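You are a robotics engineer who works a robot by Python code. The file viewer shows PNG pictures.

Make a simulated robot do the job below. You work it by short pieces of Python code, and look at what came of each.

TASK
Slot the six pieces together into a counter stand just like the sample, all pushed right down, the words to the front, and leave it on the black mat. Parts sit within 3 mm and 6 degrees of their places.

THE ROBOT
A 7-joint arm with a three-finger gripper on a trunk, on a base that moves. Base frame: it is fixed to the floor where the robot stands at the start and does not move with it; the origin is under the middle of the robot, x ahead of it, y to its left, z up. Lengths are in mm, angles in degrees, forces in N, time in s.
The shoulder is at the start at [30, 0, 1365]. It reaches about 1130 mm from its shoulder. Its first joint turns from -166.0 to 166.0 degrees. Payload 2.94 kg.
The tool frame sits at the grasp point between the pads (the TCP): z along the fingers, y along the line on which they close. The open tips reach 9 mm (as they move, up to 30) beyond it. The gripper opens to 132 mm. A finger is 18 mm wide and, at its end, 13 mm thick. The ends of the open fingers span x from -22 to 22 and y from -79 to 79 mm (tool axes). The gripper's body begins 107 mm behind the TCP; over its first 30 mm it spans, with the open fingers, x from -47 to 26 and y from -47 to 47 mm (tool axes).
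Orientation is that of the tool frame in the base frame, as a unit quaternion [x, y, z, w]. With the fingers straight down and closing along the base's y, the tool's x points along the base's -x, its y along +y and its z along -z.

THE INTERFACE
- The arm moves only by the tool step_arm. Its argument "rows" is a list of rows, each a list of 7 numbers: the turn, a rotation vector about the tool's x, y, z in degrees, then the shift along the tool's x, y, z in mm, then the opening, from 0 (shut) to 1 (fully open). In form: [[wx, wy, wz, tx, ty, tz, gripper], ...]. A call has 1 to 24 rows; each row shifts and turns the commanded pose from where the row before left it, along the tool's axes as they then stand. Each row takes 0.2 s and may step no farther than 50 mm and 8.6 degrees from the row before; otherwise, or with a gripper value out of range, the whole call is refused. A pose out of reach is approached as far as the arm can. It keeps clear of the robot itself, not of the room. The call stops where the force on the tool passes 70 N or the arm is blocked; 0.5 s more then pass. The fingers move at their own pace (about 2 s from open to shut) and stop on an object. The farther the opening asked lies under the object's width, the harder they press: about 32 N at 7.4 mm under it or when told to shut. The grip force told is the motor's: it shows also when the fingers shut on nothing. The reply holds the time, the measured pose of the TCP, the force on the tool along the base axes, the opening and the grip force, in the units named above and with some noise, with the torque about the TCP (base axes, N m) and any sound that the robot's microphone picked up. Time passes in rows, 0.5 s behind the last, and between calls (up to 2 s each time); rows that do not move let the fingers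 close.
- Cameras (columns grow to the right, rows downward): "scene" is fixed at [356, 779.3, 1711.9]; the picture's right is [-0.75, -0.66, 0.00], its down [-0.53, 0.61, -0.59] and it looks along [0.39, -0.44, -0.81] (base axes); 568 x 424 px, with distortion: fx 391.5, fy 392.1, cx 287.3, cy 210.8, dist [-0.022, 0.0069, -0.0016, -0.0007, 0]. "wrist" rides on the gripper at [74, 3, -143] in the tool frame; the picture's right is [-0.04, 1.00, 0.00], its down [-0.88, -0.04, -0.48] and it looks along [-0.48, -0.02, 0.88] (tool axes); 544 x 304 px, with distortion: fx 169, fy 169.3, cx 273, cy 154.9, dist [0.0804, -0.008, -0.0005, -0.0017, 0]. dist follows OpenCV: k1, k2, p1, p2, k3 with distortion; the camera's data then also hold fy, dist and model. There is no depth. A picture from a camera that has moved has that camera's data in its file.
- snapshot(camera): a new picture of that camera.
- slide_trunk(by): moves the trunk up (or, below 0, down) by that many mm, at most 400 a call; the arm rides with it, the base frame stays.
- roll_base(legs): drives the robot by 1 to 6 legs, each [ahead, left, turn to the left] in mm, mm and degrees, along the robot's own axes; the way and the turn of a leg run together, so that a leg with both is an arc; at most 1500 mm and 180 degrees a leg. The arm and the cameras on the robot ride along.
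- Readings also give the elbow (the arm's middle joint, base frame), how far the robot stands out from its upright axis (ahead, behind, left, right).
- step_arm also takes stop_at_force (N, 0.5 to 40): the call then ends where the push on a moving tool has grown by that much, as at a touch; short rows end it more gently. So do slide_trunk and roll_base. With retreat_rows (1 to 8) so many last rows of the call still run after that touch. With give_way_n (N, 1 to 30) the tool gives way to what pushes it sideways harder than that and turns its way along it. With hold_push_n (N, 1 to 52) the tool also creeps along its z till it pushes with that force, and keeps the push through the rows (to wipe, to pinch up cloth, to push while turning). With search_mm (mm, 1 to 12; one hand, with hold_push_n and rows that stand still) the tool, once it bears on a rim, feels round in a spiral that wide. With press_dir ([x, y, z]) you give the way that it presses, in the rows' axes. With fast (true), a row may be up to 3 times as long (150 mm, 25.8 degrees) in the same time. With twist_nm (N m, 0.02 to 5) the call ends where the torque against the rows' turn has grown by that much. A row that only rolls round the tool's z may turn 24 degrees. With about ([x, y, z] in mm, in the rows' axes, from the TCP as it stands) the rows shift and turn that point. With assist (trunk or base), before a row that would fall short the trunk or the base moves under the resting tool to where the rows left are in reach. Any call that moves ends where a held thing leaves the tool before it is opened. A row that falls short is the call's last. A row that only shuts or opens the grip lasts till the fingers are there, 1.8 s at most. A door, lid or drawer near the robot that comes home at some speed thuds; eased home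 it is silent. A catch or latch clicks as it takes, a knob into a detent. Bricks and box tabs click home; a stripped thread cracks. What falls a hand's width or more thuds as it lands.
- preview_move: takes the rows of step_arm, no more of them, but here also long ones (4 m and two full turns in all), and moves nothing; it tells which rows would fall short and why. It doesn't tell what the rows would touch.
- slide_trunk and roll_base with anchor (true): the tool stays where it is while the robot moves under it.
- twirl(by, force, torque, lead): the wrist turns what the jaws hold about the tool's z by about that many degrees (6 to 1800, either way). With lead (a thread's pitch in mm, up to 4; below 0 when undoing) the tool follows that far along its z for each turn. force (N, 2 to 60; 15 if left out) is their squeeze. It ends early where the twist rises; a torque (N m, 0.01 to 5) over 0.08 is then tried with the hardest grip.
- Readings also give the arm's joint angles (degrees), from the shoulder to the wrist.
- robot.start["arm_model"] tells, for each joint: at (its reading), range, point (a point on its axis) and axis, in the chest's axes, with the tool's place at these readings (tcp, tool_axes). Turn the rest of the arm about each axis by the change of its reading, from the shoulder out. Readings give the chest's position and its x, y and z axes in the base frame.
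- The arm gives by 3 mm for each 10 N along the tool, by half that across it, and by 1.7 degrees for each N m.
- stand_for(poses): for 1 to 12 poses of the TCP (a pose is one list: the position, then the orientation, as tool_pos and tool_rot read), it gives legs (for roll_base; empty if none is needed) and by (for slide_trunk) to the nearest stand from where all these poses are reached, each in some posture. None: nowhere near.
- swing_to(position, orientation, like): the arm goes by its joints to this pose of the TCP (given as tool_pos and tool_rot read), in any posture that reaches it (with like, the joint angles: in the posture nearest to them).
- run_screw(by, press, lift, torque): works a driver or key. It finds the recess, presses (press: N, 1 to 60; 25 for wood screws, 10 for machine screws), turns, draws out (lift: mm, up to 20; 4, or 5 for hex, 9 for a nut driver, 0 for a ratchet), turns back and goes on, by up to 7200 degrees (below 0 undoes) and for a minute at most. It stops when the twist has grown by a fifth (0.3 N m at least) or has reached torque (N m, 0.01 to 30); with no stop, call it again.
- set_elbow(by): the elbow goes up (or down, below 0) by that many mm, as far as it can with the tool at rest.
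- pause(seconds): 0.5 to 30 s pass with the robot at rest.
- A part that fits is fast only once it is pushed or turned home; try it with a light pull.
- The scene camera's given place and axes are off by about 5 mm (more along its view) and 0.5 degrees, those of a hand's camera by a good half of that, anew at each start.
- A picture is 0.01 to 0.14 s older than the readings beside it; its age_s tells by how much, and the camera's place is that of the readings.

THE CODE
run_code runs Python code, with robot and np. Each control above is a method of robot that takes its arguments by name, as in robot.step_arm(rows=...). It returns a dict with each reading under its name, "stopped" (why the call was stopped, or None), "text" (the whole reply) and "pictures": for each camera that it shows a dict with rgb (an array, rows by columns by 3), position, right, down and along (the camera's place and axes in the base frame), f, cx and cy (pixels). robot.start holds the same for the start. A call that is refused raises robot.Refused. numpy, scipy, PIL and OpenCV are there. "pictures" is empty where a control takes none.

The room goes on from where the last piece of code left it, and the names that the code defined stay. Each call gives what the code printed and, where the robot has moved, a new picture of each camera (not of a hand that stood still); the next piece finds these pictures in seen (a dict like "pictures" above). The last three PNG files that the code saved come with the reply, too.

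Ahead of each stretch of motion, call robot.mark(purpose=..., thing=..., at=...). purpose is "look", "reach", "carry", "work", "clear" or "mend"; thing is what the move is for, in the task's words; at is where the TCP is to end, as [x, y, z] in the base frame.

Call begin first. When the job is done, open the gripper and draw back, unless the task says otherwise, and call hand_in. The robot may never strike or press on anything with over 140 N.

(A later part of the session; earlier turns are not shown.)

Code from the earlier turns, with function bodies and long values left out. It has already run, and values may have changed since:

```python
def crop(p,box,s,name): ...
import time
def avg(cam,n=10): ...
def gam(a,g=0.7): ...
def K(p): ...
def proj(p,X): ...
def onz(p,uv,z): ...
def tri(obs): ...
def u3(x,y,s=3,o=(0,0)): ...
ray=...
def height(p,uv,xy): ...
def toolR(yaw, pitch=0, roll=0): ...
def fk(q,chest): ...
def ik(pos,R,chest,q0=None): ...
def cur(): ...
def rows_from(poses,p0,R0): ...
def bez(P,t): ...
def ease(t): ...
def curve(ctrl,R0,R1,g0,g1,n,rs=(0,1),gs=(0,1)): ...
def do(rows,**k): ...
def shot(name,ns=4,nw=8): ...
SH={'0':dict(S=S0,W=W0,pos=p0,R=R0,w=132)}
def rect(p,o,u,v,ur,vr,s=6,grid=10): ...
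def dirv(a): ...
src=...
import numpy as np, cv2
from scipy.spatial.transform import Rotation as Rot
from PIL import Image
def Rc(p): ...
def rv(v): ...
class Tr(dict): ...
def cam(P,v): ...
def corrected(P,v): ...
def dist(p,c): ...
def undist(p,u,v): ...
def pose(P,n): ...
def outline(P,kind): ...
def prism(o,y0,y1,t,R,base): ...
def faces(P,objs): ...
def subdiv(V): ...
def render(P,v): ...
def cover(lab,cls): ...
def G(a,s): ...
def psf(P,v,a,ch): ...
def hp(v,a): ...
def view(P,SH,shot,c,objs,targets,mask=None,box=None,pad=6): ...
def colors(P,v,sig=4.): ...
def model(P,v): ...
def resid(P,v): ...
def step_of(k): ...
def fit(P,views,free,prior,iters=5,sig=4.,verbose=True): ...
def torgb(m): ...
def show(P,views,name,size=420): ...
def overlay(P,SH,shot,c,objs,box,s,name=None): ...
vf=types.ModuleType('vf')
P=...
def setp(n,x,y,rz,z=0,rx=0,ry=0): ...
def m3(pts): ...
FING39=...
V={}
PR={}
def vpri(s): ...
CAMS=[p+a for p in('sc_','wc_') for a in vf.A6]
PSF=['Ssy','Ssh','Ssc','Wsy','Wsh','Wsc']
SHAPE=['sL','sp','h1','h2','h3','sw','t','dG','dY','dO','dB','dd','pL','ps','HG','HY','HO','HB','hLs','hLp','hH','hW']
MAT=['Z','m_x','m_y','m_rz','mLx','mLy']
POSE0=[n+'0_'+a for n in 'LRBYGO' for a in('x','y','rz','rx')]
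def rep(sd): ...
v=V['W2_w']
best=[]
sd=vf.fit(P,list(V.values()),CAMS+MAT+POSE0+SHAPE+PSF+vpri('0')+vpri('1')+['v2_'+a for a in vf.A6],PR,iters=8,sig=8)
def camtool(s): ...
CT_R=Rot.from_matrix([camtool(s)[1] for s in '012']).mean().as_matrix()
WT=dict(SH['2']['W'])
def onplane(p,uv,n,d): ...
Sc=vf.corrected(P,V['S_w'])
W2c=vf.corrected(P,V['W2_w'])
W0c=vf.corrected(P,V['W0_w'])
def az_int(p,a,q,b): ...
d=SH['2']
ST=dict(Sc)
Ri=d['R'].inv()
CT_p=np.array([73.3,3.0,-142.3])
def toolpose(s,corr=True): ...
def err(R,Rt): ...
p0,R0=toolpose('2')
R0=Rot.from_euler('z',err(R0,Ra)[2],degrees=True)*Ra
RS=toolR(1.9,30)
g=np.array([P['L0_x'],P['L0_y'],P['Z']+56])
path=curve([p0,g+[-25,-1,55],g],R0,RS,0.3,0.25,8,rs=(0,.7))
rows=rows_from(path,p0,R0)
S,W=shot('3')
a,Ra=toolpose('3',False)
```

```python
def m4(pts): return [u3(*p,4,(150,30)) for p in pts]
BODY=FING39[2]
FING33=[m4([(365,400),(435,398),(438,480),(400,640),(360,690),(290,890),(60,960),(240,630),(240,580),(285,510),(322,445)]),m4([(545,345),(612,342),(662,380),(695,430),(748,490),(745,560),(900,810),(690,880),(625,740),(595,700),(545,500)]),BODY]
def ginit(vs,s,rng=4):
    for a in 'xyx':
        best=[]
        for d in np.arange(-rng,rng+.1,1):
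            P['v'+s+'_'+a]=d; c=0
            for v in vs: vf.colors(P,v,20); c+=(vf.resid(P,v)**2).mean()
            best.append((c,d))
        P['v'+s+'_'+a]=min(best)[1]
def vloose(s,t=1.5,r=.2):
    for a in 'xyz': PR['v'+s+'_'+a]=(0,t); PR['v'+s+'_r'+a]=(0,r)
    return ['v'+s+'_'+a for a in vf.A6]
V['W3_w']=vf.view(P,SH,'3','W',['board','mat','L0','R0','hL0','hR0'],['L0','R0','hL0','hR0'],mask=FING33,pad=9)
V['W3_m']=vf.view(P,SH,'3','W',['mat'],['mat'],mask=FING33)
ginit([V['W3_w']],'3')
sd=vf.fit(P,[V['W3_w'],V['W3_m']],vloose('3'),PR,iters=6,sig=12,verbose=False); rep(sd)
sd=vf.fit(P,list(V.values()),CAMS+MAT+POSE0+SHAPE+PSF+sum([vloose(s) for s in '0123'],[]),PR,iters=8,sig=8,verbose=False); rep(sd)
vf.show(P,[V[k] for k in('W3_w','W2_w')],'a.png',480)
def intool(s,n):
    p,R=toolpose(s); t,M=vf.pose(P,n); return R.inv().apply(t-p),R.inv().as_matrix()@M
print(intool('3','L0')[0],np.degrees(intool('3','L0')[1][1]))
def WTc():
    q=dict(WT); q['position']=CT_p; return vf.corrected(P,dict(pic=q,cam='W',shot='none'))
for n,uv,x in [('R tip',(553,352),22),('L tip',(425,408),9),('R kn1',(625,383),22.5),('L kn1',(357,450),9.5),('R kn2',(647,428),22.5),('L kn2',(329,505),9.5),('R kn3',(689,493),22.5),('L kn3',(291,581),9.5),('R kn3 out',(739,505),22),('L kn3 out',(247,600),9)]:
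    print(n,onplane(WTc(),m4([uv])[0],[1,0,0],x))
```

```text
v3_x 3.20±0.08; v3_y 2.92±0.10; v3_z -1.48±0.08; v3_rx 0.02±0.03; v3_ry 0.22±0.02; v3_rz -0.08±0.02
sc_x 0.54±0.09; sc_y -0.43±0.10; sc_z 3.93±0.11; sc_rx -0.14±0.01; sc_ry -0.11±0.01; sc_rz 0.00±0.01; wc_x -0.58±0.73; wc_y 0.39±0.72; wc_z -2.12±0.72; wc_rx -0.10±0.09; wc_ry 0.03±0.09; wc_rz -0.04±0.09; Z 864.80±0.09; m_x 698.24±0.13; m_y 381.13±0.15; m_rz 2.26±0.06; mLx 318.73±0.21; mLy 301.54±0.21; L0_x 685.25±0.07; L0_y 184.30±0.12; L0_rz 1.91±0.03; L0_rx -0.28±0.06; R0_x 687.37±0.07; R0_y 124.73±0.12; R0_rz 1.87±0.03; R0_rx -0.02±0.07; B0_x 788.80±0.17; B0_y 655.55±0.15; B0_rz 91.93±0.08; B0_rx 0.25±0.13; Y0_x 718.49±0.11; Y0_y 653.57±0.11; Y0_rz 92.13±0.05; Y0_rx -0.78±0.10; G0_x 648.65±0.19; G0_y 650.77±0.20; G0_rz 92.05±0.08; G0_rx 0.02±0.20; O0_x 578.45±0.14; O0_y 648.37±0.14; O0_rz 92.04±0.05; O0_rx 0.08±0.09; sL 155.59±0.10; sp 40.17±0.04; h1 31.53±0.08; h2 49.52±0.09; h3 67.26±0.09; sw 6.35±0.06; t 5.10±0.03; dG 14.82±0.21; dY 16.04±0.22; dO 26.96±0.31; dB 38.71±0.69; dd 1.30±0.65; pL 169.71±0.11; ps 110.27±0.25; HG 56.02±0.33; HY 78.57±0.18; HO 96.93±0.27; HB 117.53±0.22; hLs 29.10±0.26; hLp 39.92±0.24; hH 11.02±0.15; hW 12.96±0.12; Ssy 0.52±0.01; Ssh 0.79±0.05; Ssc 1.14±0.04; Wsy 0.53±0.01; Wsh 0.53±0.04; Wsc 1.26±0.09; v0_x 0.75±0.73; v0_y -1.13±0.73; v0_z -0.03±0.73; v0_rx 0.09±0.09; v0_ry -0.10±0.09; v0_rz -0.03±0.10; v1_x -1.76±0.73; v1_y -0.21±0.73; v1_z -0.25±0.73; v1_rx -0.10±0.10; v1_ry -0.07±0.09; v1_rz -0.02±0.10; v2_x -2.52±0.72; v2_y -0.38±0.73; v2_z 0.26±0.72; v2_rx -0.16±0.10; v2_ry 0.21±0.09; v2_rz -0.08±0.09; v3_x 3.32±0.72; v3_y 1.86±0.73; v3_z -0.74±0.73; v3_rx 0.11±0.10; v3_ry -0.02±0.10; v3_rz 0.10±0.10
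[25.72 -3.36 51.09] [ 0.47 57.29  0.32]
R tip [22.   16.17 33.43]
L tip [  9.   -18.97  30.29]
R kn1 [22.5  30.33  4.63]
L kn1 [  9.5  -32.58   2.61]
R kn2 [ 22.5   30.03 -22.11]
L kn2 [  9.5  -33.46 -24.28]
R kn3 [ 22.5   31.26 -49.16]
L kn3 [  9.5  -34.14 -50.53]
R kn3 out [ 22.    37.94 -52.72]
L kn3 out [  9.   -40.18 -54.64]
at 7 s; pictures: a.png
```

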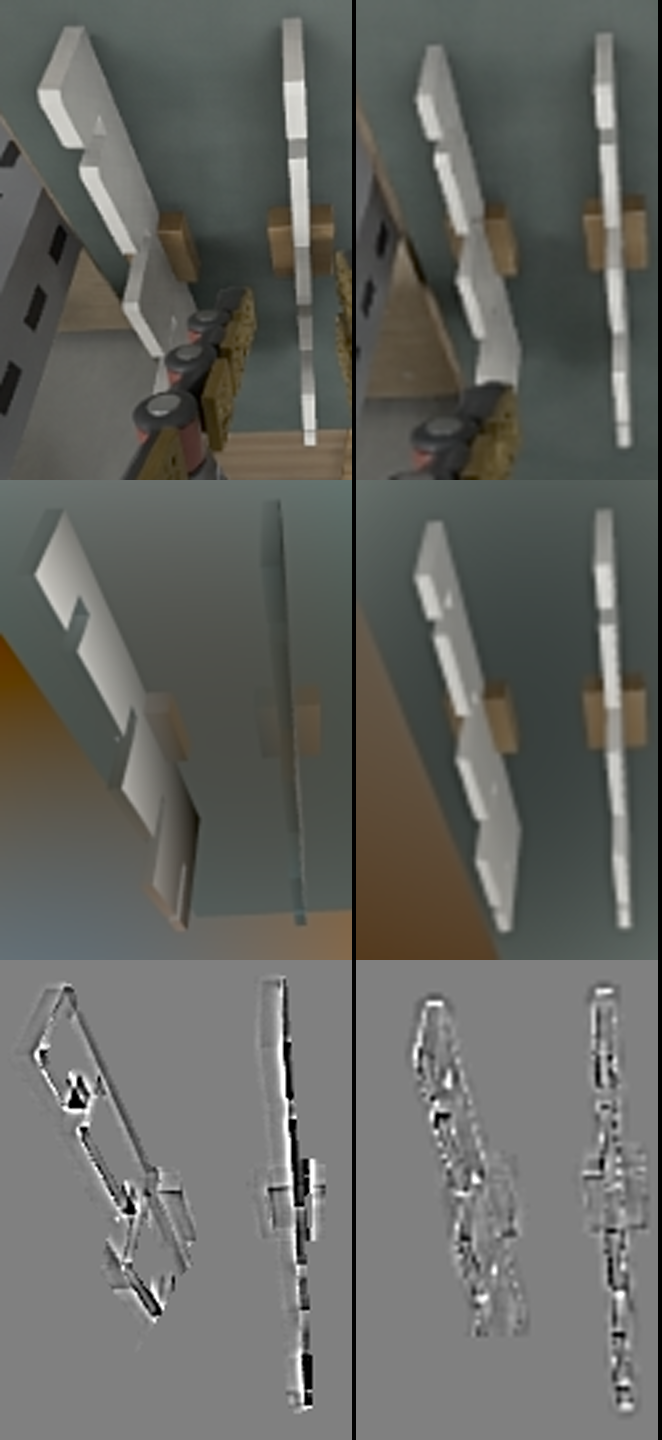

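```python
def score(v):
    vf.colors(P,v,60); m=vf.model(P,v); b=v['band']
    return sum(((vf.hp(v,v['img'][c])**2-vf.hp(v,m[c]-v['img'][c])**2)[b]).sum() for c in range(3))
def search(vs,keys,rng=4,st=1.):
    for k in keys:
        x0=P[k]; best=[]
        for d in np.arange(-rng,rng+.01,st):
            P[k]=x0+d; best.append((sum(score(v) for v in vs),x0+d))
        P[k]=float(max(best)[1])
for a in vf.A6: P['v3_'+a]=P['v2_'+a]
search([V['W3_w']],['v3_x','v3_y'],3)
sd=vf.fit(P,[V['W3_w'],V['W3_m']],vloose('3',4),PR,iters=6,sig=15,verbose=False); rep(sd)
P.update(HG=52,HY=73,HO=94,HB=114,Y0_rx=0)
for n in 'LRBYGO': PR[n+'0_rx']=(0,.05)
sd=vf.fit(P,list(V.values()),CAMS+MAT+POSE0+SHAPE+PSF+sum([vloose(s) for s in '0123'],[]),PR,iters=10,sig=10,verbose=False); rep(sd)
vf.show(P,[V[k] for k in('W3_w','W2_w','W2_p')],'a.png',480)
print(intool('3','L0')[0],np.degrees(intool('3','L0')[1][1]))
for n,uv,x in [('R tip',(553,352),22),('L tip',(425,408),9),('R kn1',(625,383),22.5),('L kn1',(357,450),9.5),('R kn2',(647,428),22.5),('L kn2',(329,505),9.5),('R kn3',(689,493),22.5),('L kn3',(291,581),9.5),('R kn3 out',(739,505),22),('L kn3 out',(247,600),9)]:
    print(n,onplane(WTc(),m4([uv])[0],[1,0,0],x))
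```

```text
v3_x -2.82±0.03; v3_y 1.23±0.05; v3_z 0.53±0.04; v3_rx -0.21±0.02; v3_ry 0.27±0.01; v3_rz -0.07±0.01
sc_x 0.01±0.09; sc_y -0.34±0.09; sc_z 4.05±0.09; sc_rx -0.16±0.01; sc_ry -0.12±0.01; sc_rz 0.03±0.01; wc_x -2.38±0.72; wc_y 0.27±0.72; wc_z -1.75±0.72; wc_rx -0.11±0.09; wc_ry 0.16±0.09; wc_rz 0.02±0.09; Z 863.80±0.07; m_x 699.35±0.13; m_y 380.92±0.13; m_rz 2.03±0.05; mLx 319.79±0.21; mLy 300.40±0.16; L0_x 685.53±0.06; L0_y 184.99±0.09; L0_rz 1.94±0.02; L0_rx -0.01±0.03; R0_x 687.98±0.06; R0_y 125.12±0.10; R0_rz 1.89±0.03; R0_rx -0.03±0.04; B0_x 789.17±0.14; B0_y 656.45±0.15; B0_rz 91.86±0.08; B0_rx -0.01±0.05; Y0_x 719.01±0.10; Y0_y 654.12±0.10; Y0_rz 92.04±0.04; Y0_rx -0.02±0.04; G0_x 648.98±0.14; G0_y 651.41±0.20; G0_rz 92.02±0.07; G0_rx -0.00±0.05; O0_x 578.97±0.11; O0_y 649.09±0.13; O0_rz 91.98±0.05; O0_rx -0.00±0.04; sL 155.08±0.08; sp 40.28±0.03; h1 31.65±0.06; h2 49.69±0.07; h3 67.57±0.08; sw 6.51±0.05; t 5.13±0.02; dG 14.77±0.20; dY 16.35±0.19; dO 27.51±0.26; dB 38.34±0.62; dd 2.12±0.63; pL 169.80±0.11; ps 109.72±0.24; HG 56.81±0.30; HY 76.60±0.14; HO 97.54±0.23; HB 119.14±0.20; hLs 28.96±0.21; hLp 39.96±0.25; hH 11.58±0.13; hW 12.96±0.10; Ssy 0.52±0.01; Ssh 0.78±0.05; Ssc 1.14±0.04; Wsy 0.52±0.01; Wsh 0.48±0.03; Wsc 1.29±0.08; v0_x 1.83±0.72; v0_y -0.67±0.73; v0_z -0.37±0.73; v0_rx 0.14±0.09; v0_ry -0.21±0.09; v0_rz -0.01±0.10; v1_x -0.93±0.72; v1_y -0.91±0.73; v1_z -0.43±0.73; v1_rx -0.12±0.09; v1_ry -0.08±0.09; v1_rz -0.01±0.09; v2_x -0.91±0.72; v2_y 0.46±0.73; v2_z -0.26±0.72; v2_rx -0.00±0.09; v2_ry 0.17±0.09; v2_rz 0.04±0.09; v3_x -0.85±0.72; v3_y 1.20±0.72; v3_z 0.43±0.72; v3_rx -0.08±0.09; v3_ry 0.23±0.09; v3_rz -0.01±0.09
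[26.42  0.79 50.93] [ 0.22 57.3   0.08]
R tip [22.   14.81 33.62]
L tip [  9.   -20.3   30.59]
R kn1 [22.5  28.9   4.84]
L kn1 [  9.5  -33.98   2.97]
R kn2 [ 22.5   28.54 -21.86]
L kn2 [  9.5  -34.93 -23.88]
R kn3 [ 22.5   29.7  -48.89]
L kn3 [  9.5  -35.68 -50.11]
R kn3 out [ 22.    36.37 -52.46]
L kn3 out [  9.   -41.73 -54.21]
at 7 s; pictures: a.png
```

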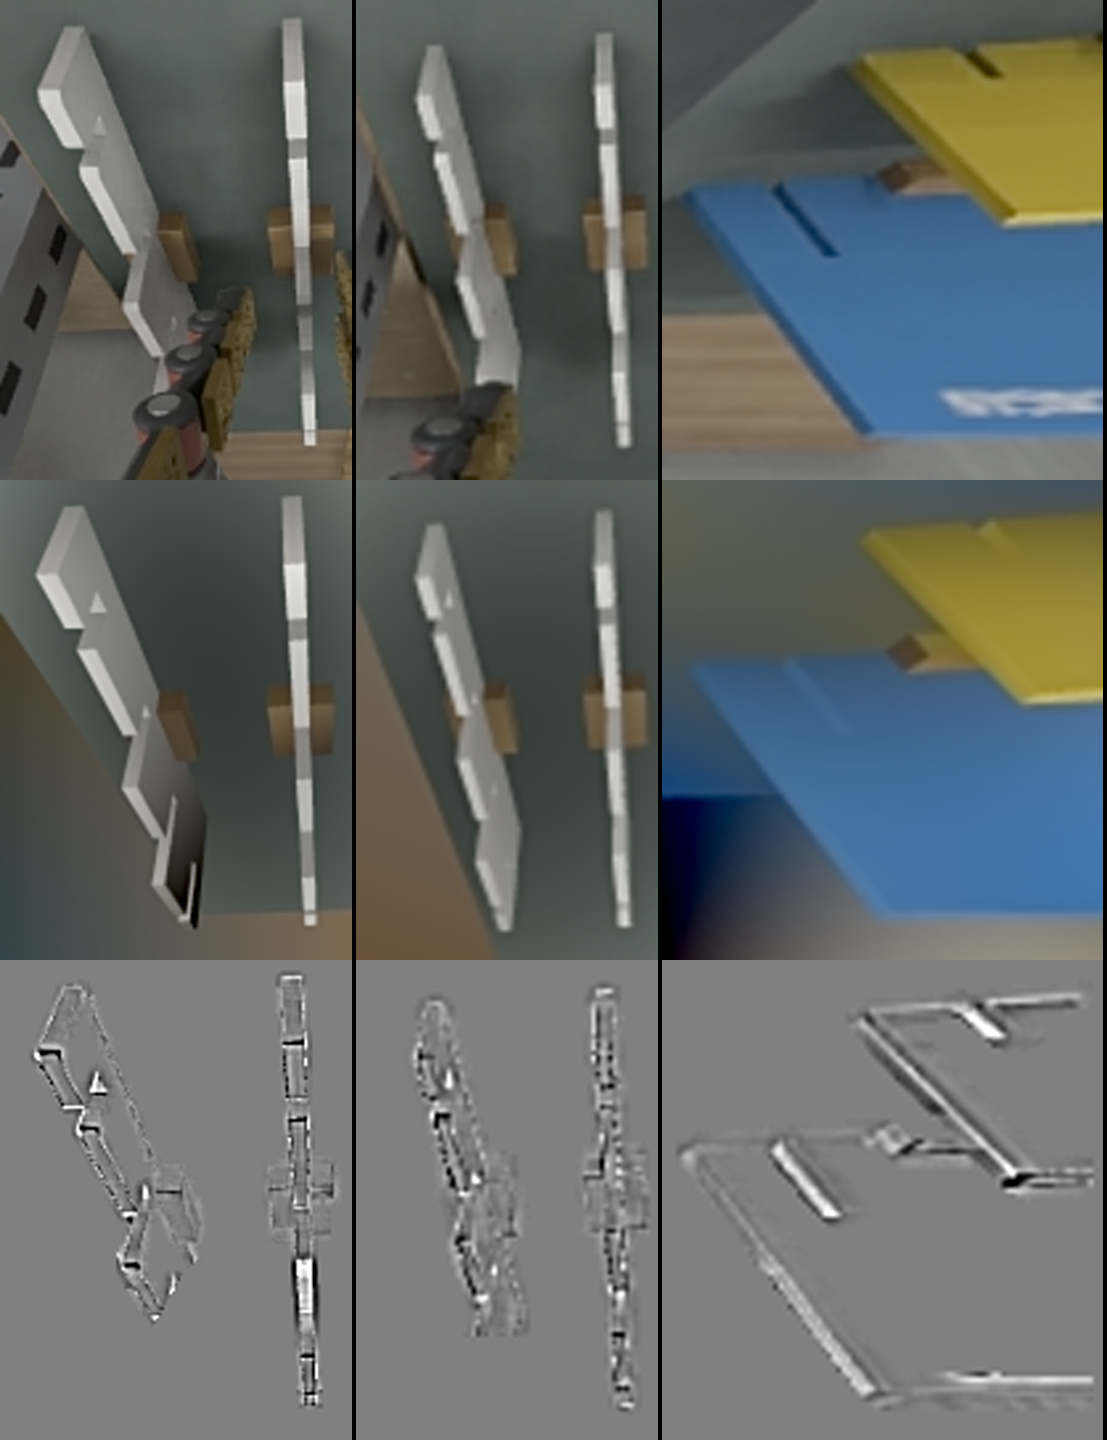

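```python
objs=['board','mat','L0','R0','B0','Y0','G0','O0','hL0','hR0','hB0']
a=vf.overlay(P,SH,'2','W',objs,(290,0,544,185),5)
b=vf.overlay(P,SH,'1','W',objs,(290,40,544,200),5)
c=vf.overlay(P,SH,'3','W',objs,(160,20,544,200),4)
Image.fromarray(a).save('a.png');Image.fromarray(b).save('b.png');Image.fromarray(c).save('c.png')
```

```text
at 7 s; pictures: a.png, b.png, c.png
```

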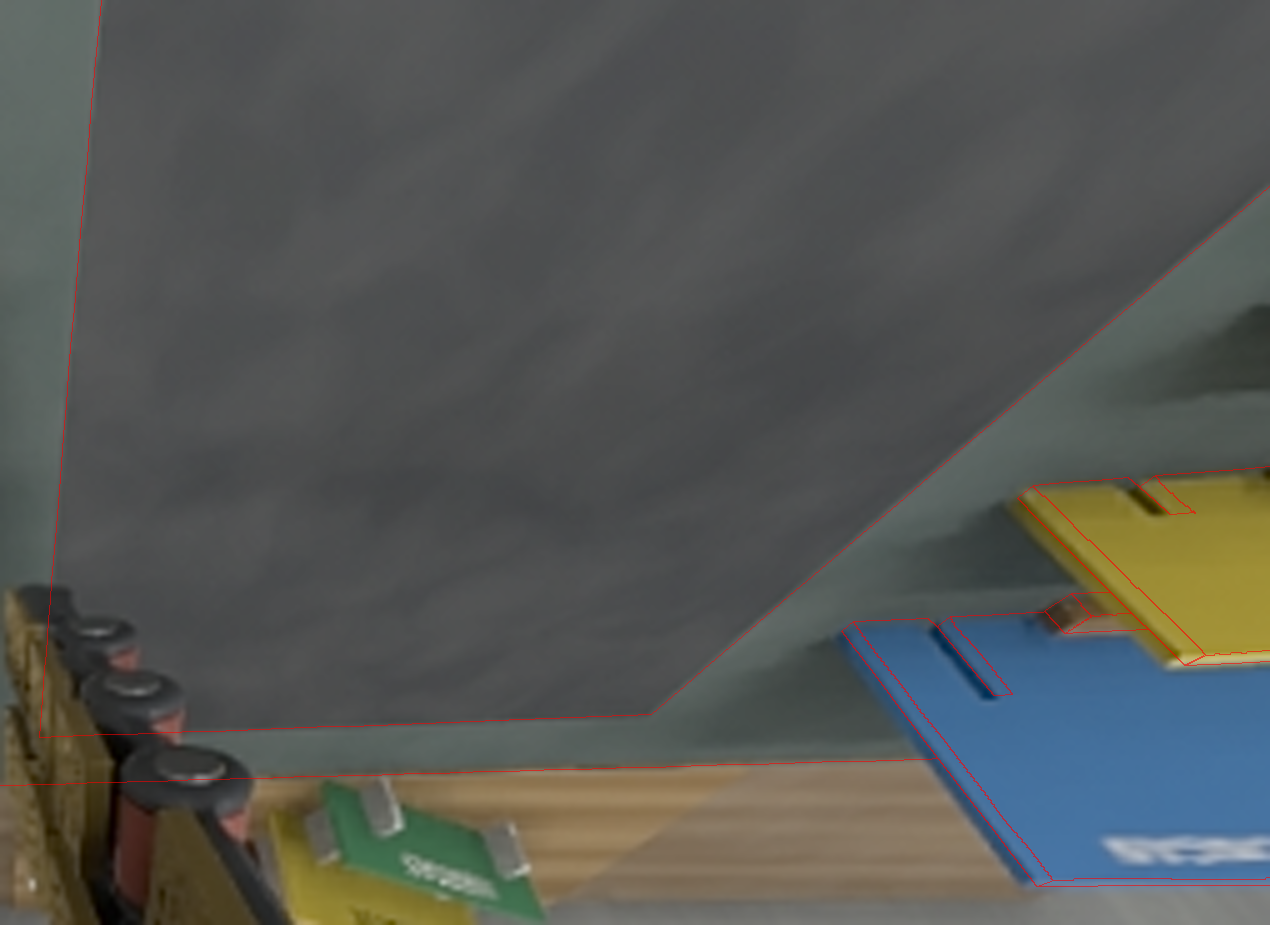

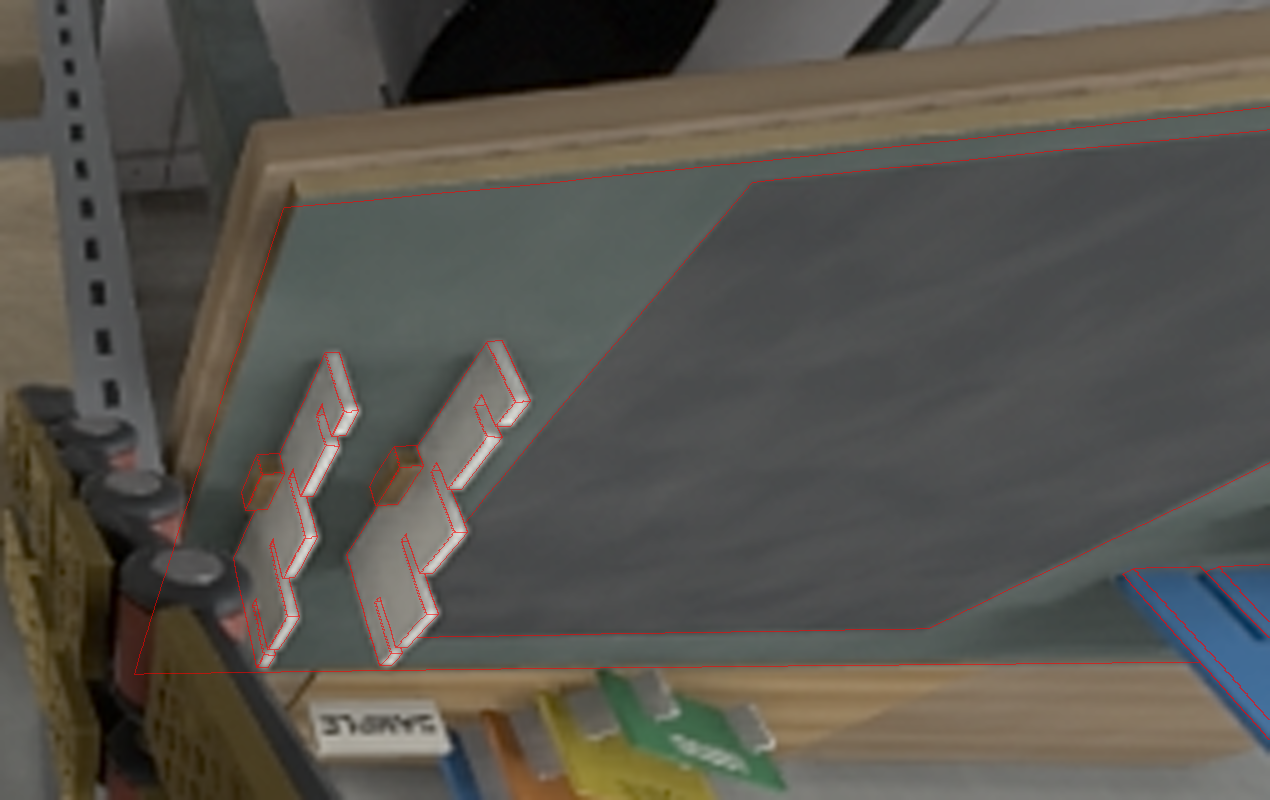

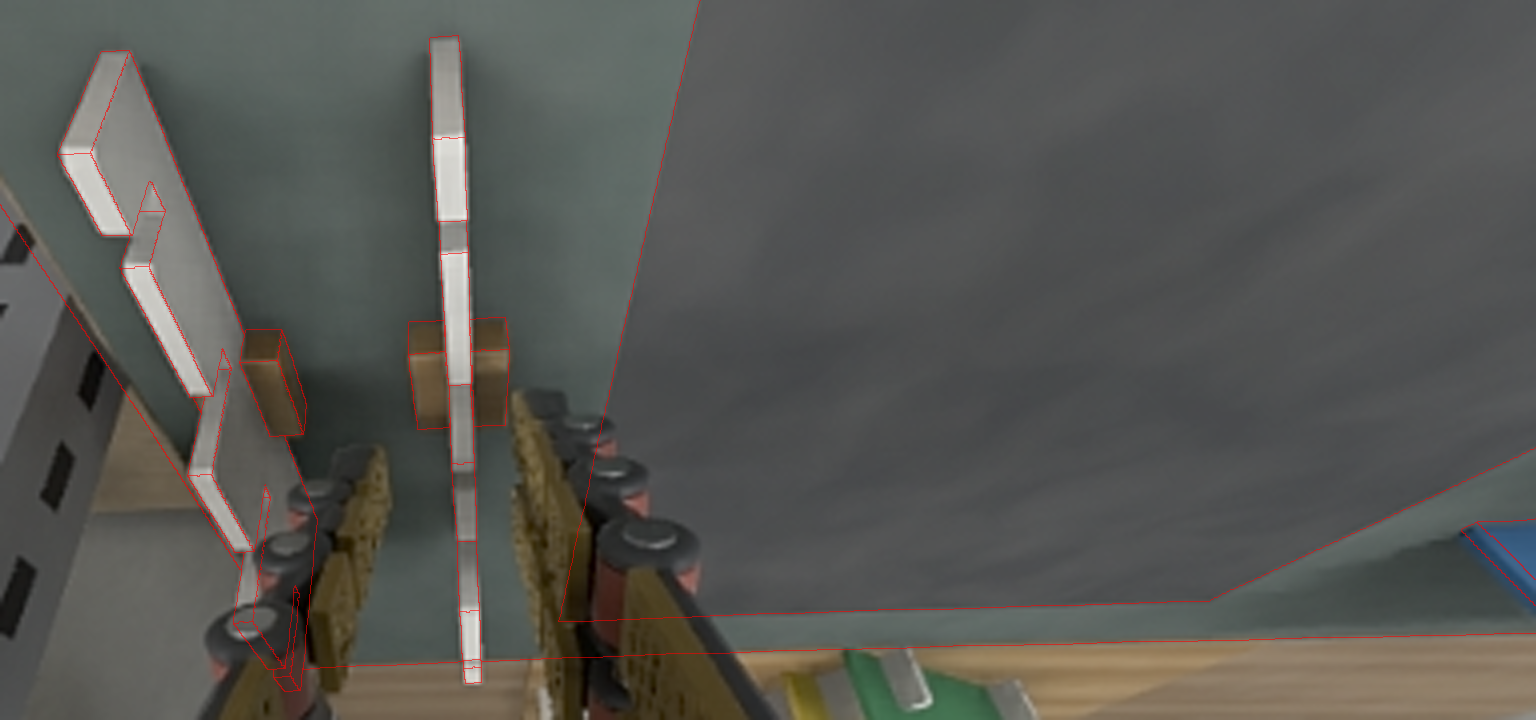

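```python
src=src.replace("def corrected(P,v):\n    c,R=cam(P,v); q=dict(v['pic']);","""def intr(P,v):
    p=v['pic']; c='i'+v['cam']; d=p['dist']
    return dict(f=p['f']*(1+P[c+'f']/100),fy=p['fy']*(1+P[c+'f']/100+P[c+'a']/100),cx=p['cx']+P[c+'cx'],cy=p['cy']+P[c+'cy'],dist=np.array([d[0]+P[c+'k1']/100,d[1]+P[c+'k2']/1000,d[2],d[3],0]))
def corrected(P,v):
    c,R=cam(P,v); q=dict(v['pic']); q.update(intr(P,v));""")
src=src.replace("c,R=cam(P,v); lab=np.zeros","p=intr(P,v); c,R=cam(P,v); lab=np.zeros")
src=src.replace("a,b=undist(p,U.astype","a,b=undist(intr(P,v),U.astype").replace("uv=np.vstack([dist(p,","uv=np.vstack([dist(intr(P,v),")
src=src.replace("def step_of(k):\n","def step_of(k):\n    if k[0]=='i': return .25\n")
open('vf.py','w').write(src); exec(src,vf.__dict__)
INT=['iWf','iWa','iWcx','iWcy','iWk1','iWk2','iSf','iSk1','iSa']
PR.update(iWf=(0,.5),iWa=(0,.15),iWcx=(0,1),iWcy=(0,1),iWk1=(0,.5),iWk2=(0,1),iSf=(0,.5),iSk1=(0,.5),iSa=(0,.15))
P['iWk1']=-.7; P['wc_x']+=2.8
for s in '0123': P['v'+s+'_x']-=2.8
CAMS2=[k for k in CAMS if k not in('wc_x','wc_ry','wc_rz')]
t=time.time()
sd=vf.fit(P,list(V.values()),CAMS2+INT+MAT+POSE0+SHAPE+PSF+sum([vloose(s,2.5) for s in '0123'],[]),PR,iters=14,sig=10,verbose=True); rep(sd); print(time.time()-t)
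vf.show(P,[V[k] for k in('W3_w','W2_w','W2_p')],'a.png',480)
```

```text
it 0 3271.7 max step dB 0.72 [2.8, 1.4, 1.8, 2.1, 1.9, 1.2, 3.7, 1.4, 2.8, 1.2, 2.6, 1.1, 2.7, 1.5, 3.6, 1.1]
it 1 2700.0 max step dB 0.52 [2.7, 1.4, 1.8, 2.1, 1.8, 1.0, 2.8, 0.8, 2.6, 0.9, 2.7, 0.9, 1.8, 1.3, 3.4, 1.2]
it 2 2628.3 max step HG 0.36 [2.7, 1.4, 1.8, 2.1, 1.8, 1.0, 2.6, 0.8, 2.6, 0.9, 2.7, 0.9, 1.7, 1.3, 3.4, 1.0]
it 3 2619.3 max step v0_y 0.23 [2.7, 1.4, 1.7, 2.0, 1.8, 1.0, 2.6, 0.8, 2.5, 0.9, 2.7, 0.9, 1.7, 1.3, 3.4, 1.0]
it 4 2650.9 max step HO 0.4 [2.7, 1.4, 1.8, 2.1, 1.8, 1.0, 2.6, 0.8, 2.5, 0.9, 2.7, 0.9, 1.7, 1.3, 3.5, 1.0]
it 5 2611.2 max step dY 0.18 [2.6, 1.4, 1.7, 2.0, 1.8, 1.0, 2.6, 0.8, 2.5, 0.9, 2.7, 0.9, 1.6, 1.4, 3.5, 1.0]
it 6 2609.7 max step dB 0.33 [2.6, 1.4, 1.8, 2.0, 1.9, 1.0, 2.6, 0.8, 2.5, 0.9, 2.7, 0.9, 1.7, 1.4, 3.4, 1.0]
it 7 2615.4 max step dO 0.24 [2.6, 1.4, 1.8, 2.0, 1.8, 1.0, 2.6, 0.8, 2.5, 0.9, 2.7, 0.9, 1.7, 1.3, 3.4, 0.9]
it 8 2606.3 max step v1_x 0.24 [2.6, 1.4, 1.8, 2.0, 1.9, 1.0, 2.6, 0.8, 2.5, 0.9, 2.7, 0.9, 1.7, 1.4, 3.4, 0.9]
it 9 2602.5 max step v0_x 0.27 [2.6, 1.4, 1.8, 2.0, 1.8, 1.0, 2.5, 0.8, 2.5, 0.9, 2.7, 0.9, 1.7, 1.3, 3.4, 0.9]
it 10 2594.7 max step HG 0.29 [2.7, 1.4, 1.8, 2.0, 1.8, 1.0, 2.5, 0.8, 2.5, 0.9, 2.7, 0.9, 1.7, 1.3, 3.4, 0.9]
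it 11 2609.2 max step HG 0.27 [2.6, 1.4, 1.8, 2.0, 1.8, 0.9, 2.5, 0.8, 2.5, 0.9, 2.7, 0.9, 1.7, 1.4, 3.4, 0.9]
it 12 2599.7 max step v0_x 0.28 [2.7, 1.4, 1.8, 2.0, 1.8, 0.9, 2.6, 0.8, 2.4, 0.9, 2.7, 0.9, 1.7, 1.4, 3.4, 0.9]
it 13 2629.6 max step v0_x 0.15 [2.7, 1.4, 1.8, 2.0, 1.9, 1.0, 2.5, 0.8, 2.5, 0.9, 2.7, 0.9, 1.7, 1.4, 3.4, 0.9]
sc_x 1.01±0.09; sc_y -0.39±0.10; sc_z 4.48±0.12; sc_rx -0.21±0.01; sc_ry -0.18±0.01; sc_rz 0.10±0.02; wc_y 0.15±1.12; wc_z -1.54±1.12; wc_rx 0.04±0.09; iWf 0.26±0.03; iWa -0.21±0.04; iWcx -0.06±0.02; iWcy -0.34±0.04; iWk1 -0.20±0.03; iWk2 -0.43±0.08; iSf 0.18±0.04; iSk1 -0.34±0.07; iSa -0.18±0.05; Z 863.07±0.07; m_x 698.53±0.12; m_y 381.99±0.12; m_rz 1.95±0.05; mLx 319.76±0.20; mLy 300.80±0.15; L0_x 685.16±0.06; L0_y 185.97±0.10; L0_rz 2.00±0.02; L0_rx 0.02±0.03; R0_x 687.66±0.06; R0_y 126.03±0.10; R0_rz 1.97±0.03; R0_rx 0.00±0.04; B0_x 789.39±0.13; B0_y 656.13±0.15; B0_rz 92.00±0.07; B0_rx 0.00±0.04; Y0_x 719.20±0.10; Y0_y 653.97±0.11; Y0_rz 92.06±0.05; Y0_rx 0.03±0.04; G0_x 649.00±0.13; G0_y 651.58±0.19; G0_rz 92.00±0.08; G0_rx 0.00±0.05; O0_x 578.90±0.12; O0_y 649.29±0.14; O0_rz 92.00±0.05; O0_rx -0.01±0.04; sL 155.25±0.08; sp 40.23±0.03; h1 31.75±0.06; h2 49.86±0.07; h3 67.72±0.08; sw 6.60±0.05; t 5.15±0.02; dG 14.83±0.16; dY 16.07±0.20; dO 27.77±0.34; dB 40.59±0.49; dd 0.35±0.38; pL 170.30±0.10; ps 109.69±0.19; HG 56.05±0.29; HY 75.51±0.11; HO 97.31±0.21; HB 118.64±0.18; hLs 28.72±0.23; hLp 39.68±0.27; hH 11.46±0.13; hW 13.06±0.10; Ssy 0.51±0.01; Ssh 0.77±0.05; Ssc 1.14±0.04; Wsy 0.52±0.01; Wsh 0.48±0.03; Wsc 1.12±0.06; v0_x 0.49±0.14; v0_y -1.28±1.13; v0_z -0.96±1.12; v0_rx -0.06±0.09; v0_ry -0.27±0.01; v0_rz -0.13±0.03; v1_x -3.91±0.15; v1_y -0.30±1.13; v1_z 0.67±1.12; v1_rx -0.01±0.09; v1_ry 0.15±0.02; v1_rz -0.07±0.02; v2_x -3.22±0.12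; v2_y 0.57±1.12; v2_z -1.34±1.12; v2_rx 0.04±0.09; v2_ry 0.27±0.01; v2_rz -0.05±0.01; v3_x -2.83±0.10; v3_y 1.17±1.12; v3_z 0.09±1.12; v3_rx 0.05±0.09; v3_ry 0.23±0.01; v3_rz 0.01±0.02
123.69759178161621
at 7 s; pictures: a.png
```

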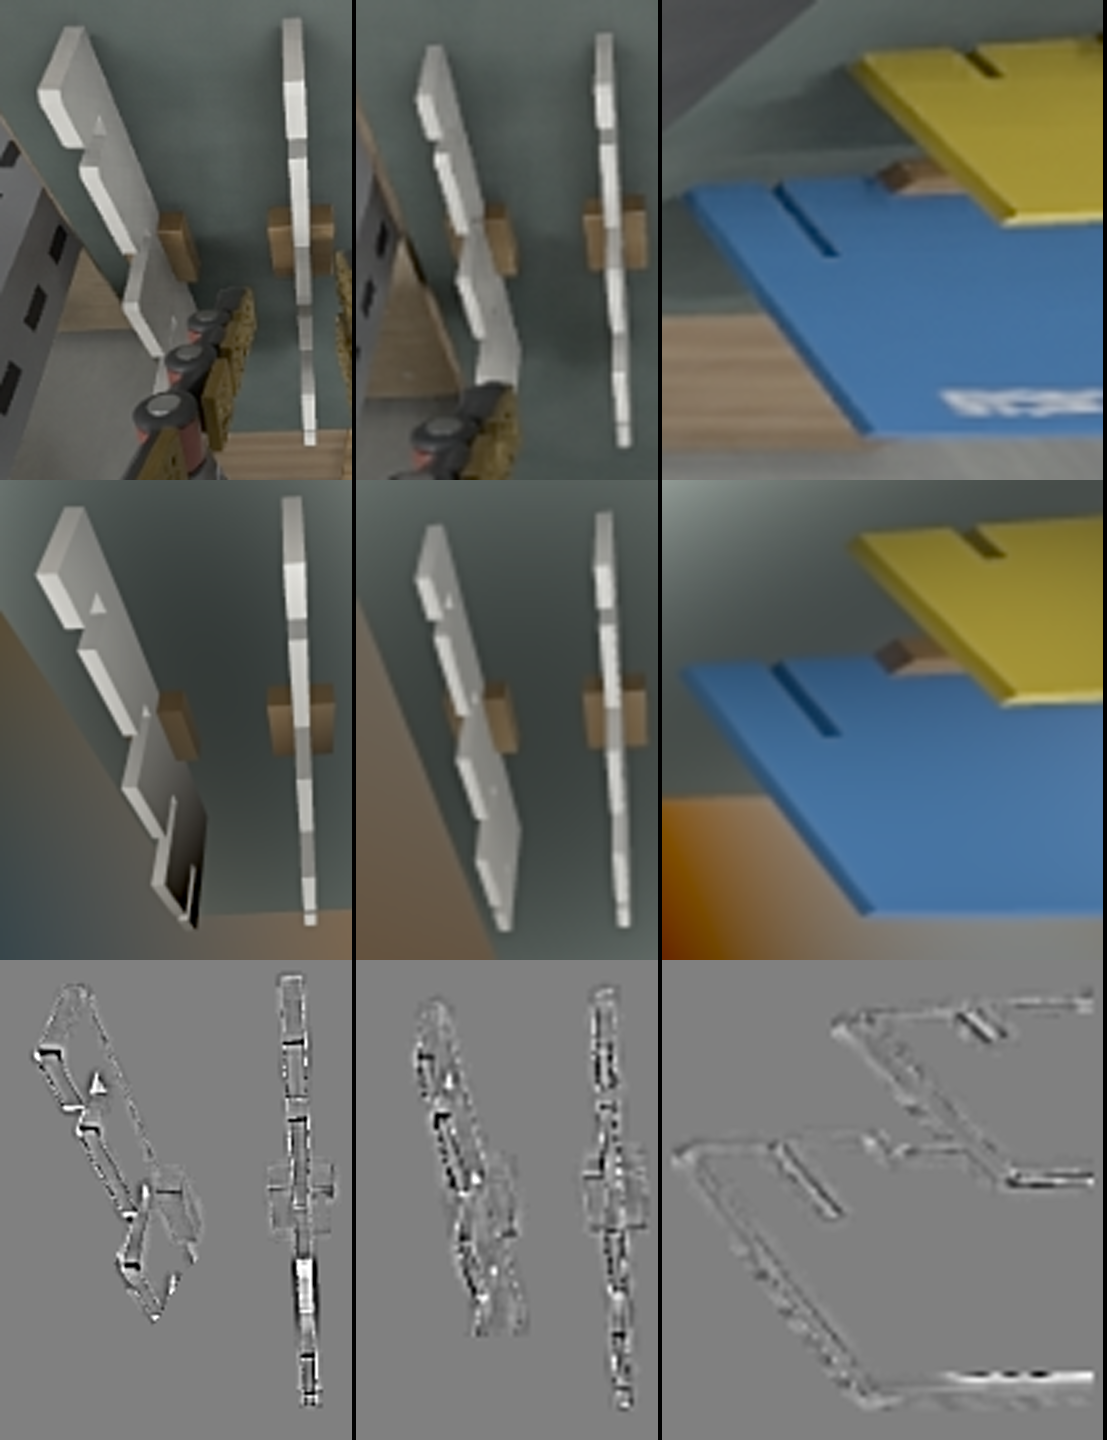

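```python
t_,M_=intool('3','L0'); print(t_,np.degrees(M_[1]))
ys=[]
for n,uv,x in [('R tip',(553,352),22),('L tip',(425,408),9),('R kn1',(625,383),22.5),('L kn1',(357,450),9.5),('R kn2',(647,428),22.5),('L kn2',(329,505),9.5),('R kn3',(689,493),22.5),('L kn3',(291,581),9.5),('R kn3 out',(739,505),22),('L kn3 out',(247,600),9)]:
    ys.append(onplane(WTc(),m4([uv])[0],[1,0,0],x))
ys=np.array(ys); print((ys[::2]+ys[1::2])/2)
print(toolpose('3')[0],err(toolpose('3')[1],toolR(2,30)))
crop(gam(SH['3']['W']['f32'],1.0),(170,25,290,135),10,'a.png')
```

```text
[26.35  3.68 51.56] [ 0.28 57.3   0.07]
[[ 15.5    0.13  32.29]
 [ 16.     0.33   4.06]
 [ 16.    -0.34 -22.73]
 [ 16.    -0.15 -49.34]
 [ 15.5    0.16 -53.17]]
[682.31 182.11 920.89] [ 0.09  0.   -0.29]
at 7 s; pictures: a.png
```

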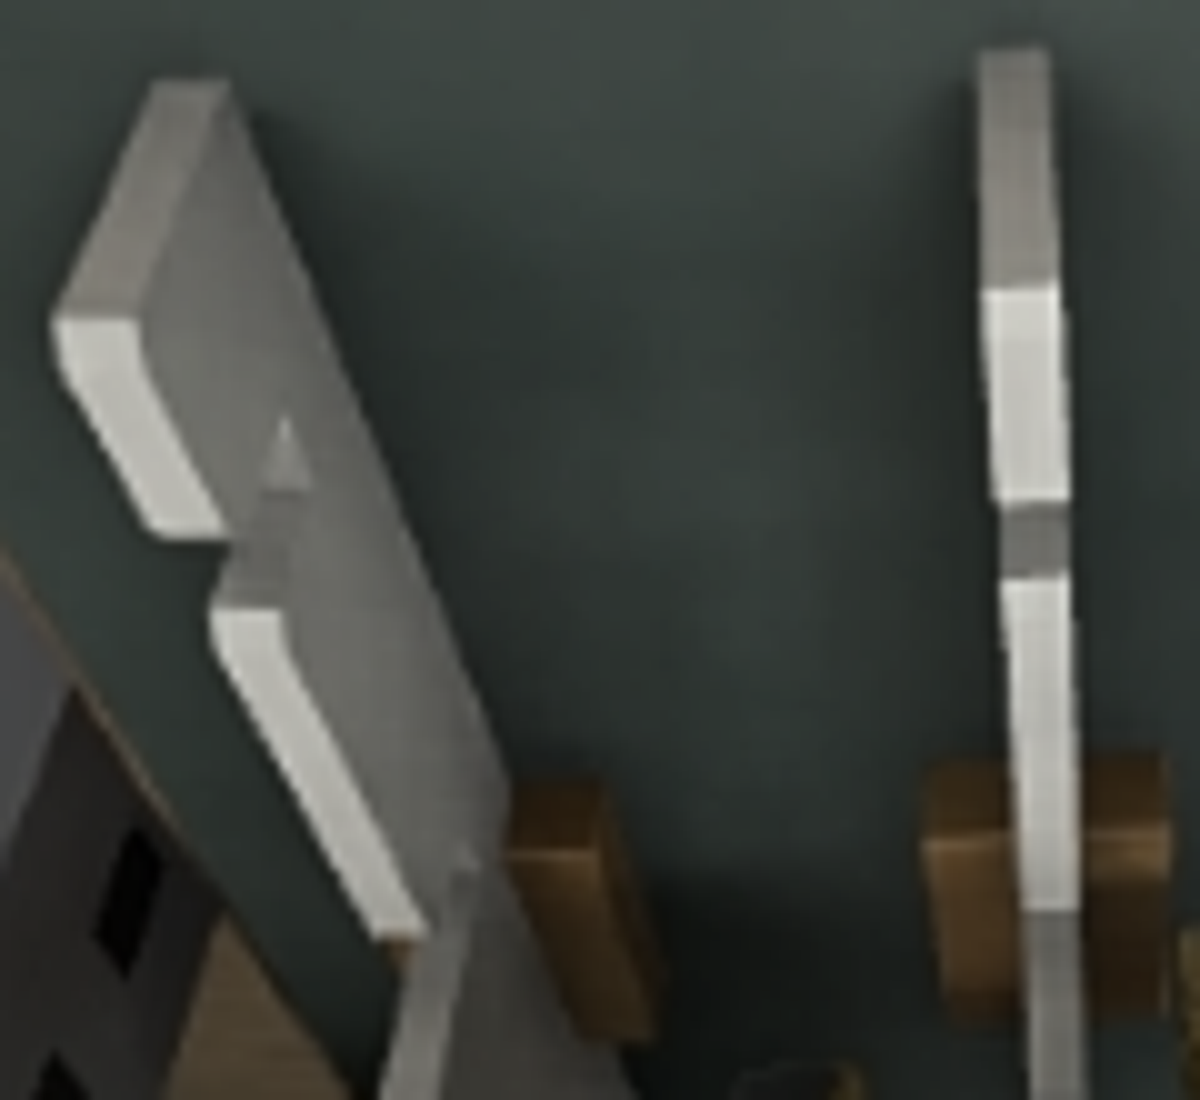

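```python
RS=toolR(2.0,30)
p0,R0=toolpose('3')
g=np.array([P['L0_x'],P['L0_y'],P['Z']+57])-1.5*dirv(2)
rows=rows_from([((p0+g)/2,RS,.19),(g,RS,.13),(g,RS,.13),(g,RS,0),(g,RS,0),(g,RS,0)],p0,R0)
rows=[[0. if abs(x)<1e-9 else x for x in r_] for r_ in rows]
robot.mark(purpose='reach',thing='white side piece',at=[float(x) for x in g.round()])
r=do(rows)
S,W=shot('4'); print(toolpose('4',False)[0]-toolpose('3',False)[0],g-p0)
crop(gam(S['f32']),(290,90,450,230),6,'a.png')
crop(gam(W['f32']),(150,20,400,270),4,'b.png')
```

```text
stopped None | pos [684.3, 189.5, 920.8] | F [-0.2, -0.9, -0.3] T [-0.02, 0.01, 0.0] | w 4.8 30.4 | q [5.3, 27.6, 51.2, 98.7, -7.5, -27.7, 0.5]
['mean force: [-0.01, 0.04, -0.01]', "joints allow a turn about the tool's z of: [170.0, -170.0]"]
[2.63 5.07 0.81] [ 1.35  3.81 -0.82]
at 9 s; pictures: scene, wrist, a.png, b.png
```

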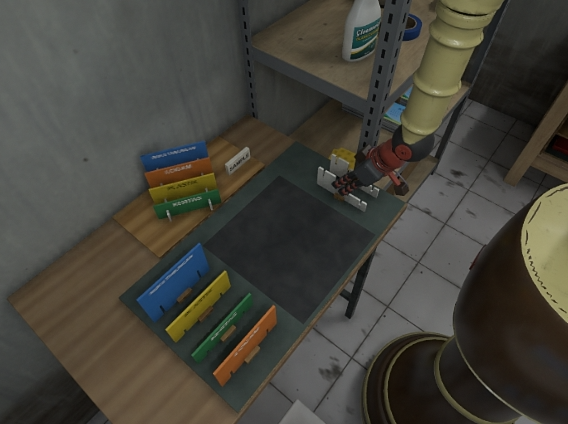

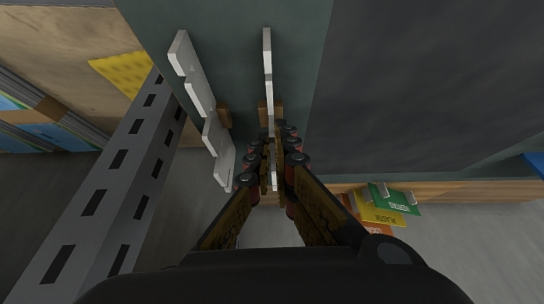

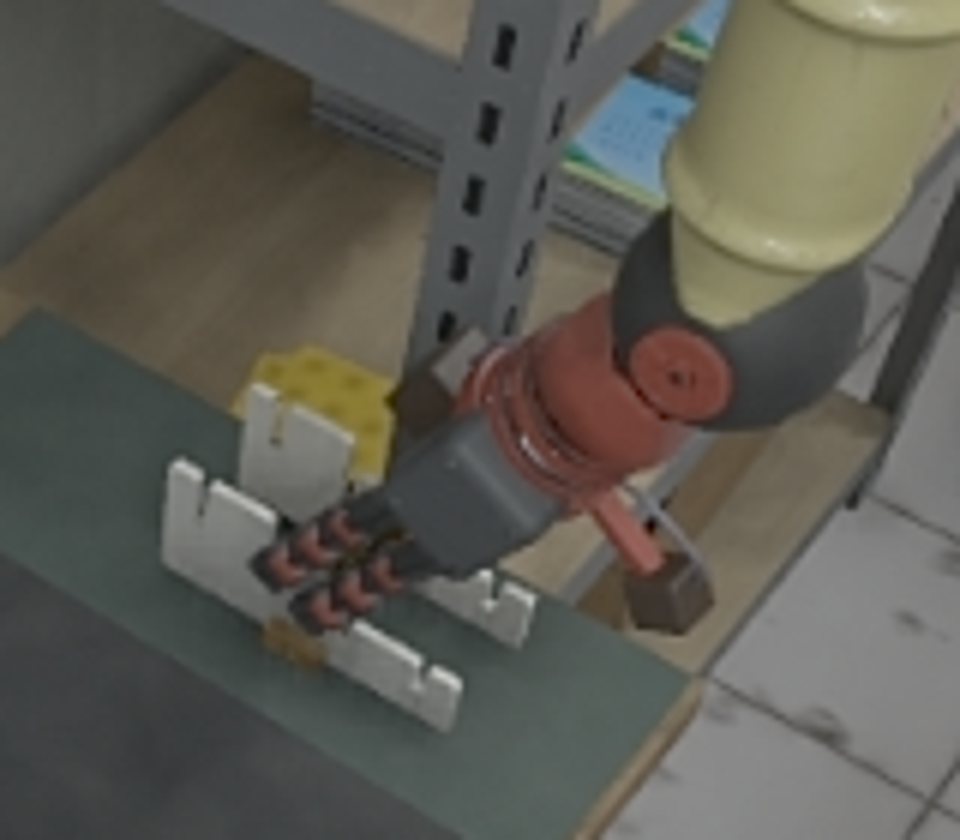

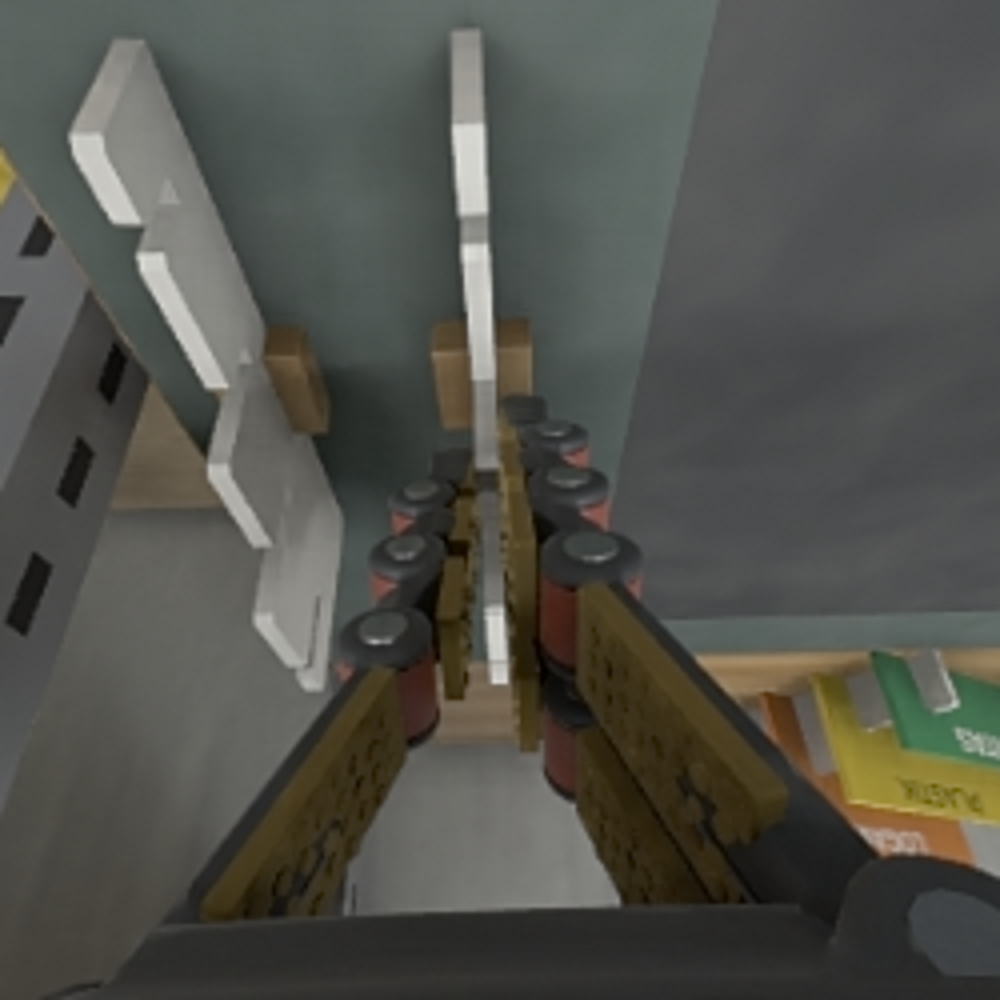

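```python
def m4b(pts): return [u3(*p,4,(150,20)) for p in pts]
FING5=[m4b([(425,440),(490,440),(494,390),(552,390),(595,430),(615,490),(650,560),(645,610),(900,850),(130,930),(330,670),(332,630),(365,550),(385,490)]),BODY]
def addview(s,objs,targets,mask,prev,key='w',sr=2,mat=True,extra=(),pad=9):
    for a in vf.A6: P['v'+s+'_'+a]=P['v'+prev+'_'+a]
    vs=[vf.view(P,SH,s,'W',objs,targets,mask=mask,pad=pad)]; V['W'+s+'_'+key]=vs[0]
    if mat: V['W'+s+'_m']=vf.view(P,SH,s,'W',['mat'],['mat'],mask=list(mask)+list(extra)); vs.append(V['W'+s+'_m'])
    search(vs[:1],['v'+s+'_x','v'+s+'_y'],sr)
    sd=vf.fit(P,vs,vloose(s,4,.4),PR,iters=6,sig=12,verbose=False); rep(sd); print('rms',[round(float(v['rms']),1) for v in vs]); return vs
vs=addview('4',['board','mat','L0','R0','hL0','hR0'],['L0','R0','hL0','hR0'],FING5,'3')
p0,R0=toolpose('4'); print(p0,g,err(R0,RS)); t_,M_=intool('4','L0'); print(t_,np.degrees(M_[1]))
offL=p0-vf.pose(P,'L0')[0]; print(offL)
CEN=np.array([P['m_x'],P['m_y'],P['Z']]); EX=dirv(2); EY=dirv(92)
tgt=CEN+55*EY+offL+[0,0,6]
up=[(p0+[0,0,h],R0,0) for h in (3,10,20)]
path=up+curve([p0+[0,0,20],p0+[0,0,70],tgt+[0,0,70],tgt],R0,RS,0,0,12)
rows=rows_from(path,p0,R0); print(robot.preview_move(rows=rows)['text'],np.linalg.norm(np.array(rows)[:,3:6],axis=1))
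assert abs(t_[1])<1
robot.mark(purpose='carry',thing='white side piece',at=[float(x) for x in (tgt-[0,0,6]).round()])
r=do(rows+[[0,0,0,0,0,0,0]]*2)
S,W=shot('5')
crop(gam(S['f32']),(200,130,380,290),6,'a.png')
crop(gam(W['f32']),(0,0,544,304),3,'b.png')
```

```text
v4_x -4.14±0.03; v4_y -1.06±0.06; v4_z 0.34±0.04; v4_rx -0.10±0.02; v4_ry 0.34±0.01; v4_rz 0.00±0.01
rms [3.6, 1.2]
[684.22 186.2  920.01] [683.66 185.92 920.07] [ 0.02 -0.11  0.29]
[27.76 -0.29 49.72] [-0.29 57.3  -0.01]
[-0.94  0.23 56.94]
every row is in reach [ 3.    7.   10.   10.86 17.86 23.51 27.7  30.48 31.87 31.86 30.47 27.68 23.47 17.83 10.99]
stopped None | pos [696.8, 441.5, 926.2] | F [-0.4, -0.7, 1.0] T [0.0, 0.03, 0.0] | w 4.8 30.5 | q [-28.1, 33.8, 42.5, 94.8, 36.1, -22.6, -10.4]
['mean force: [0.21, -0.13, -0.16]', "joints allow a turn about the tool's z of: [240.0, -170.0]"]
at 13 s; pictures: scene, wrist, a.png, b.png
```

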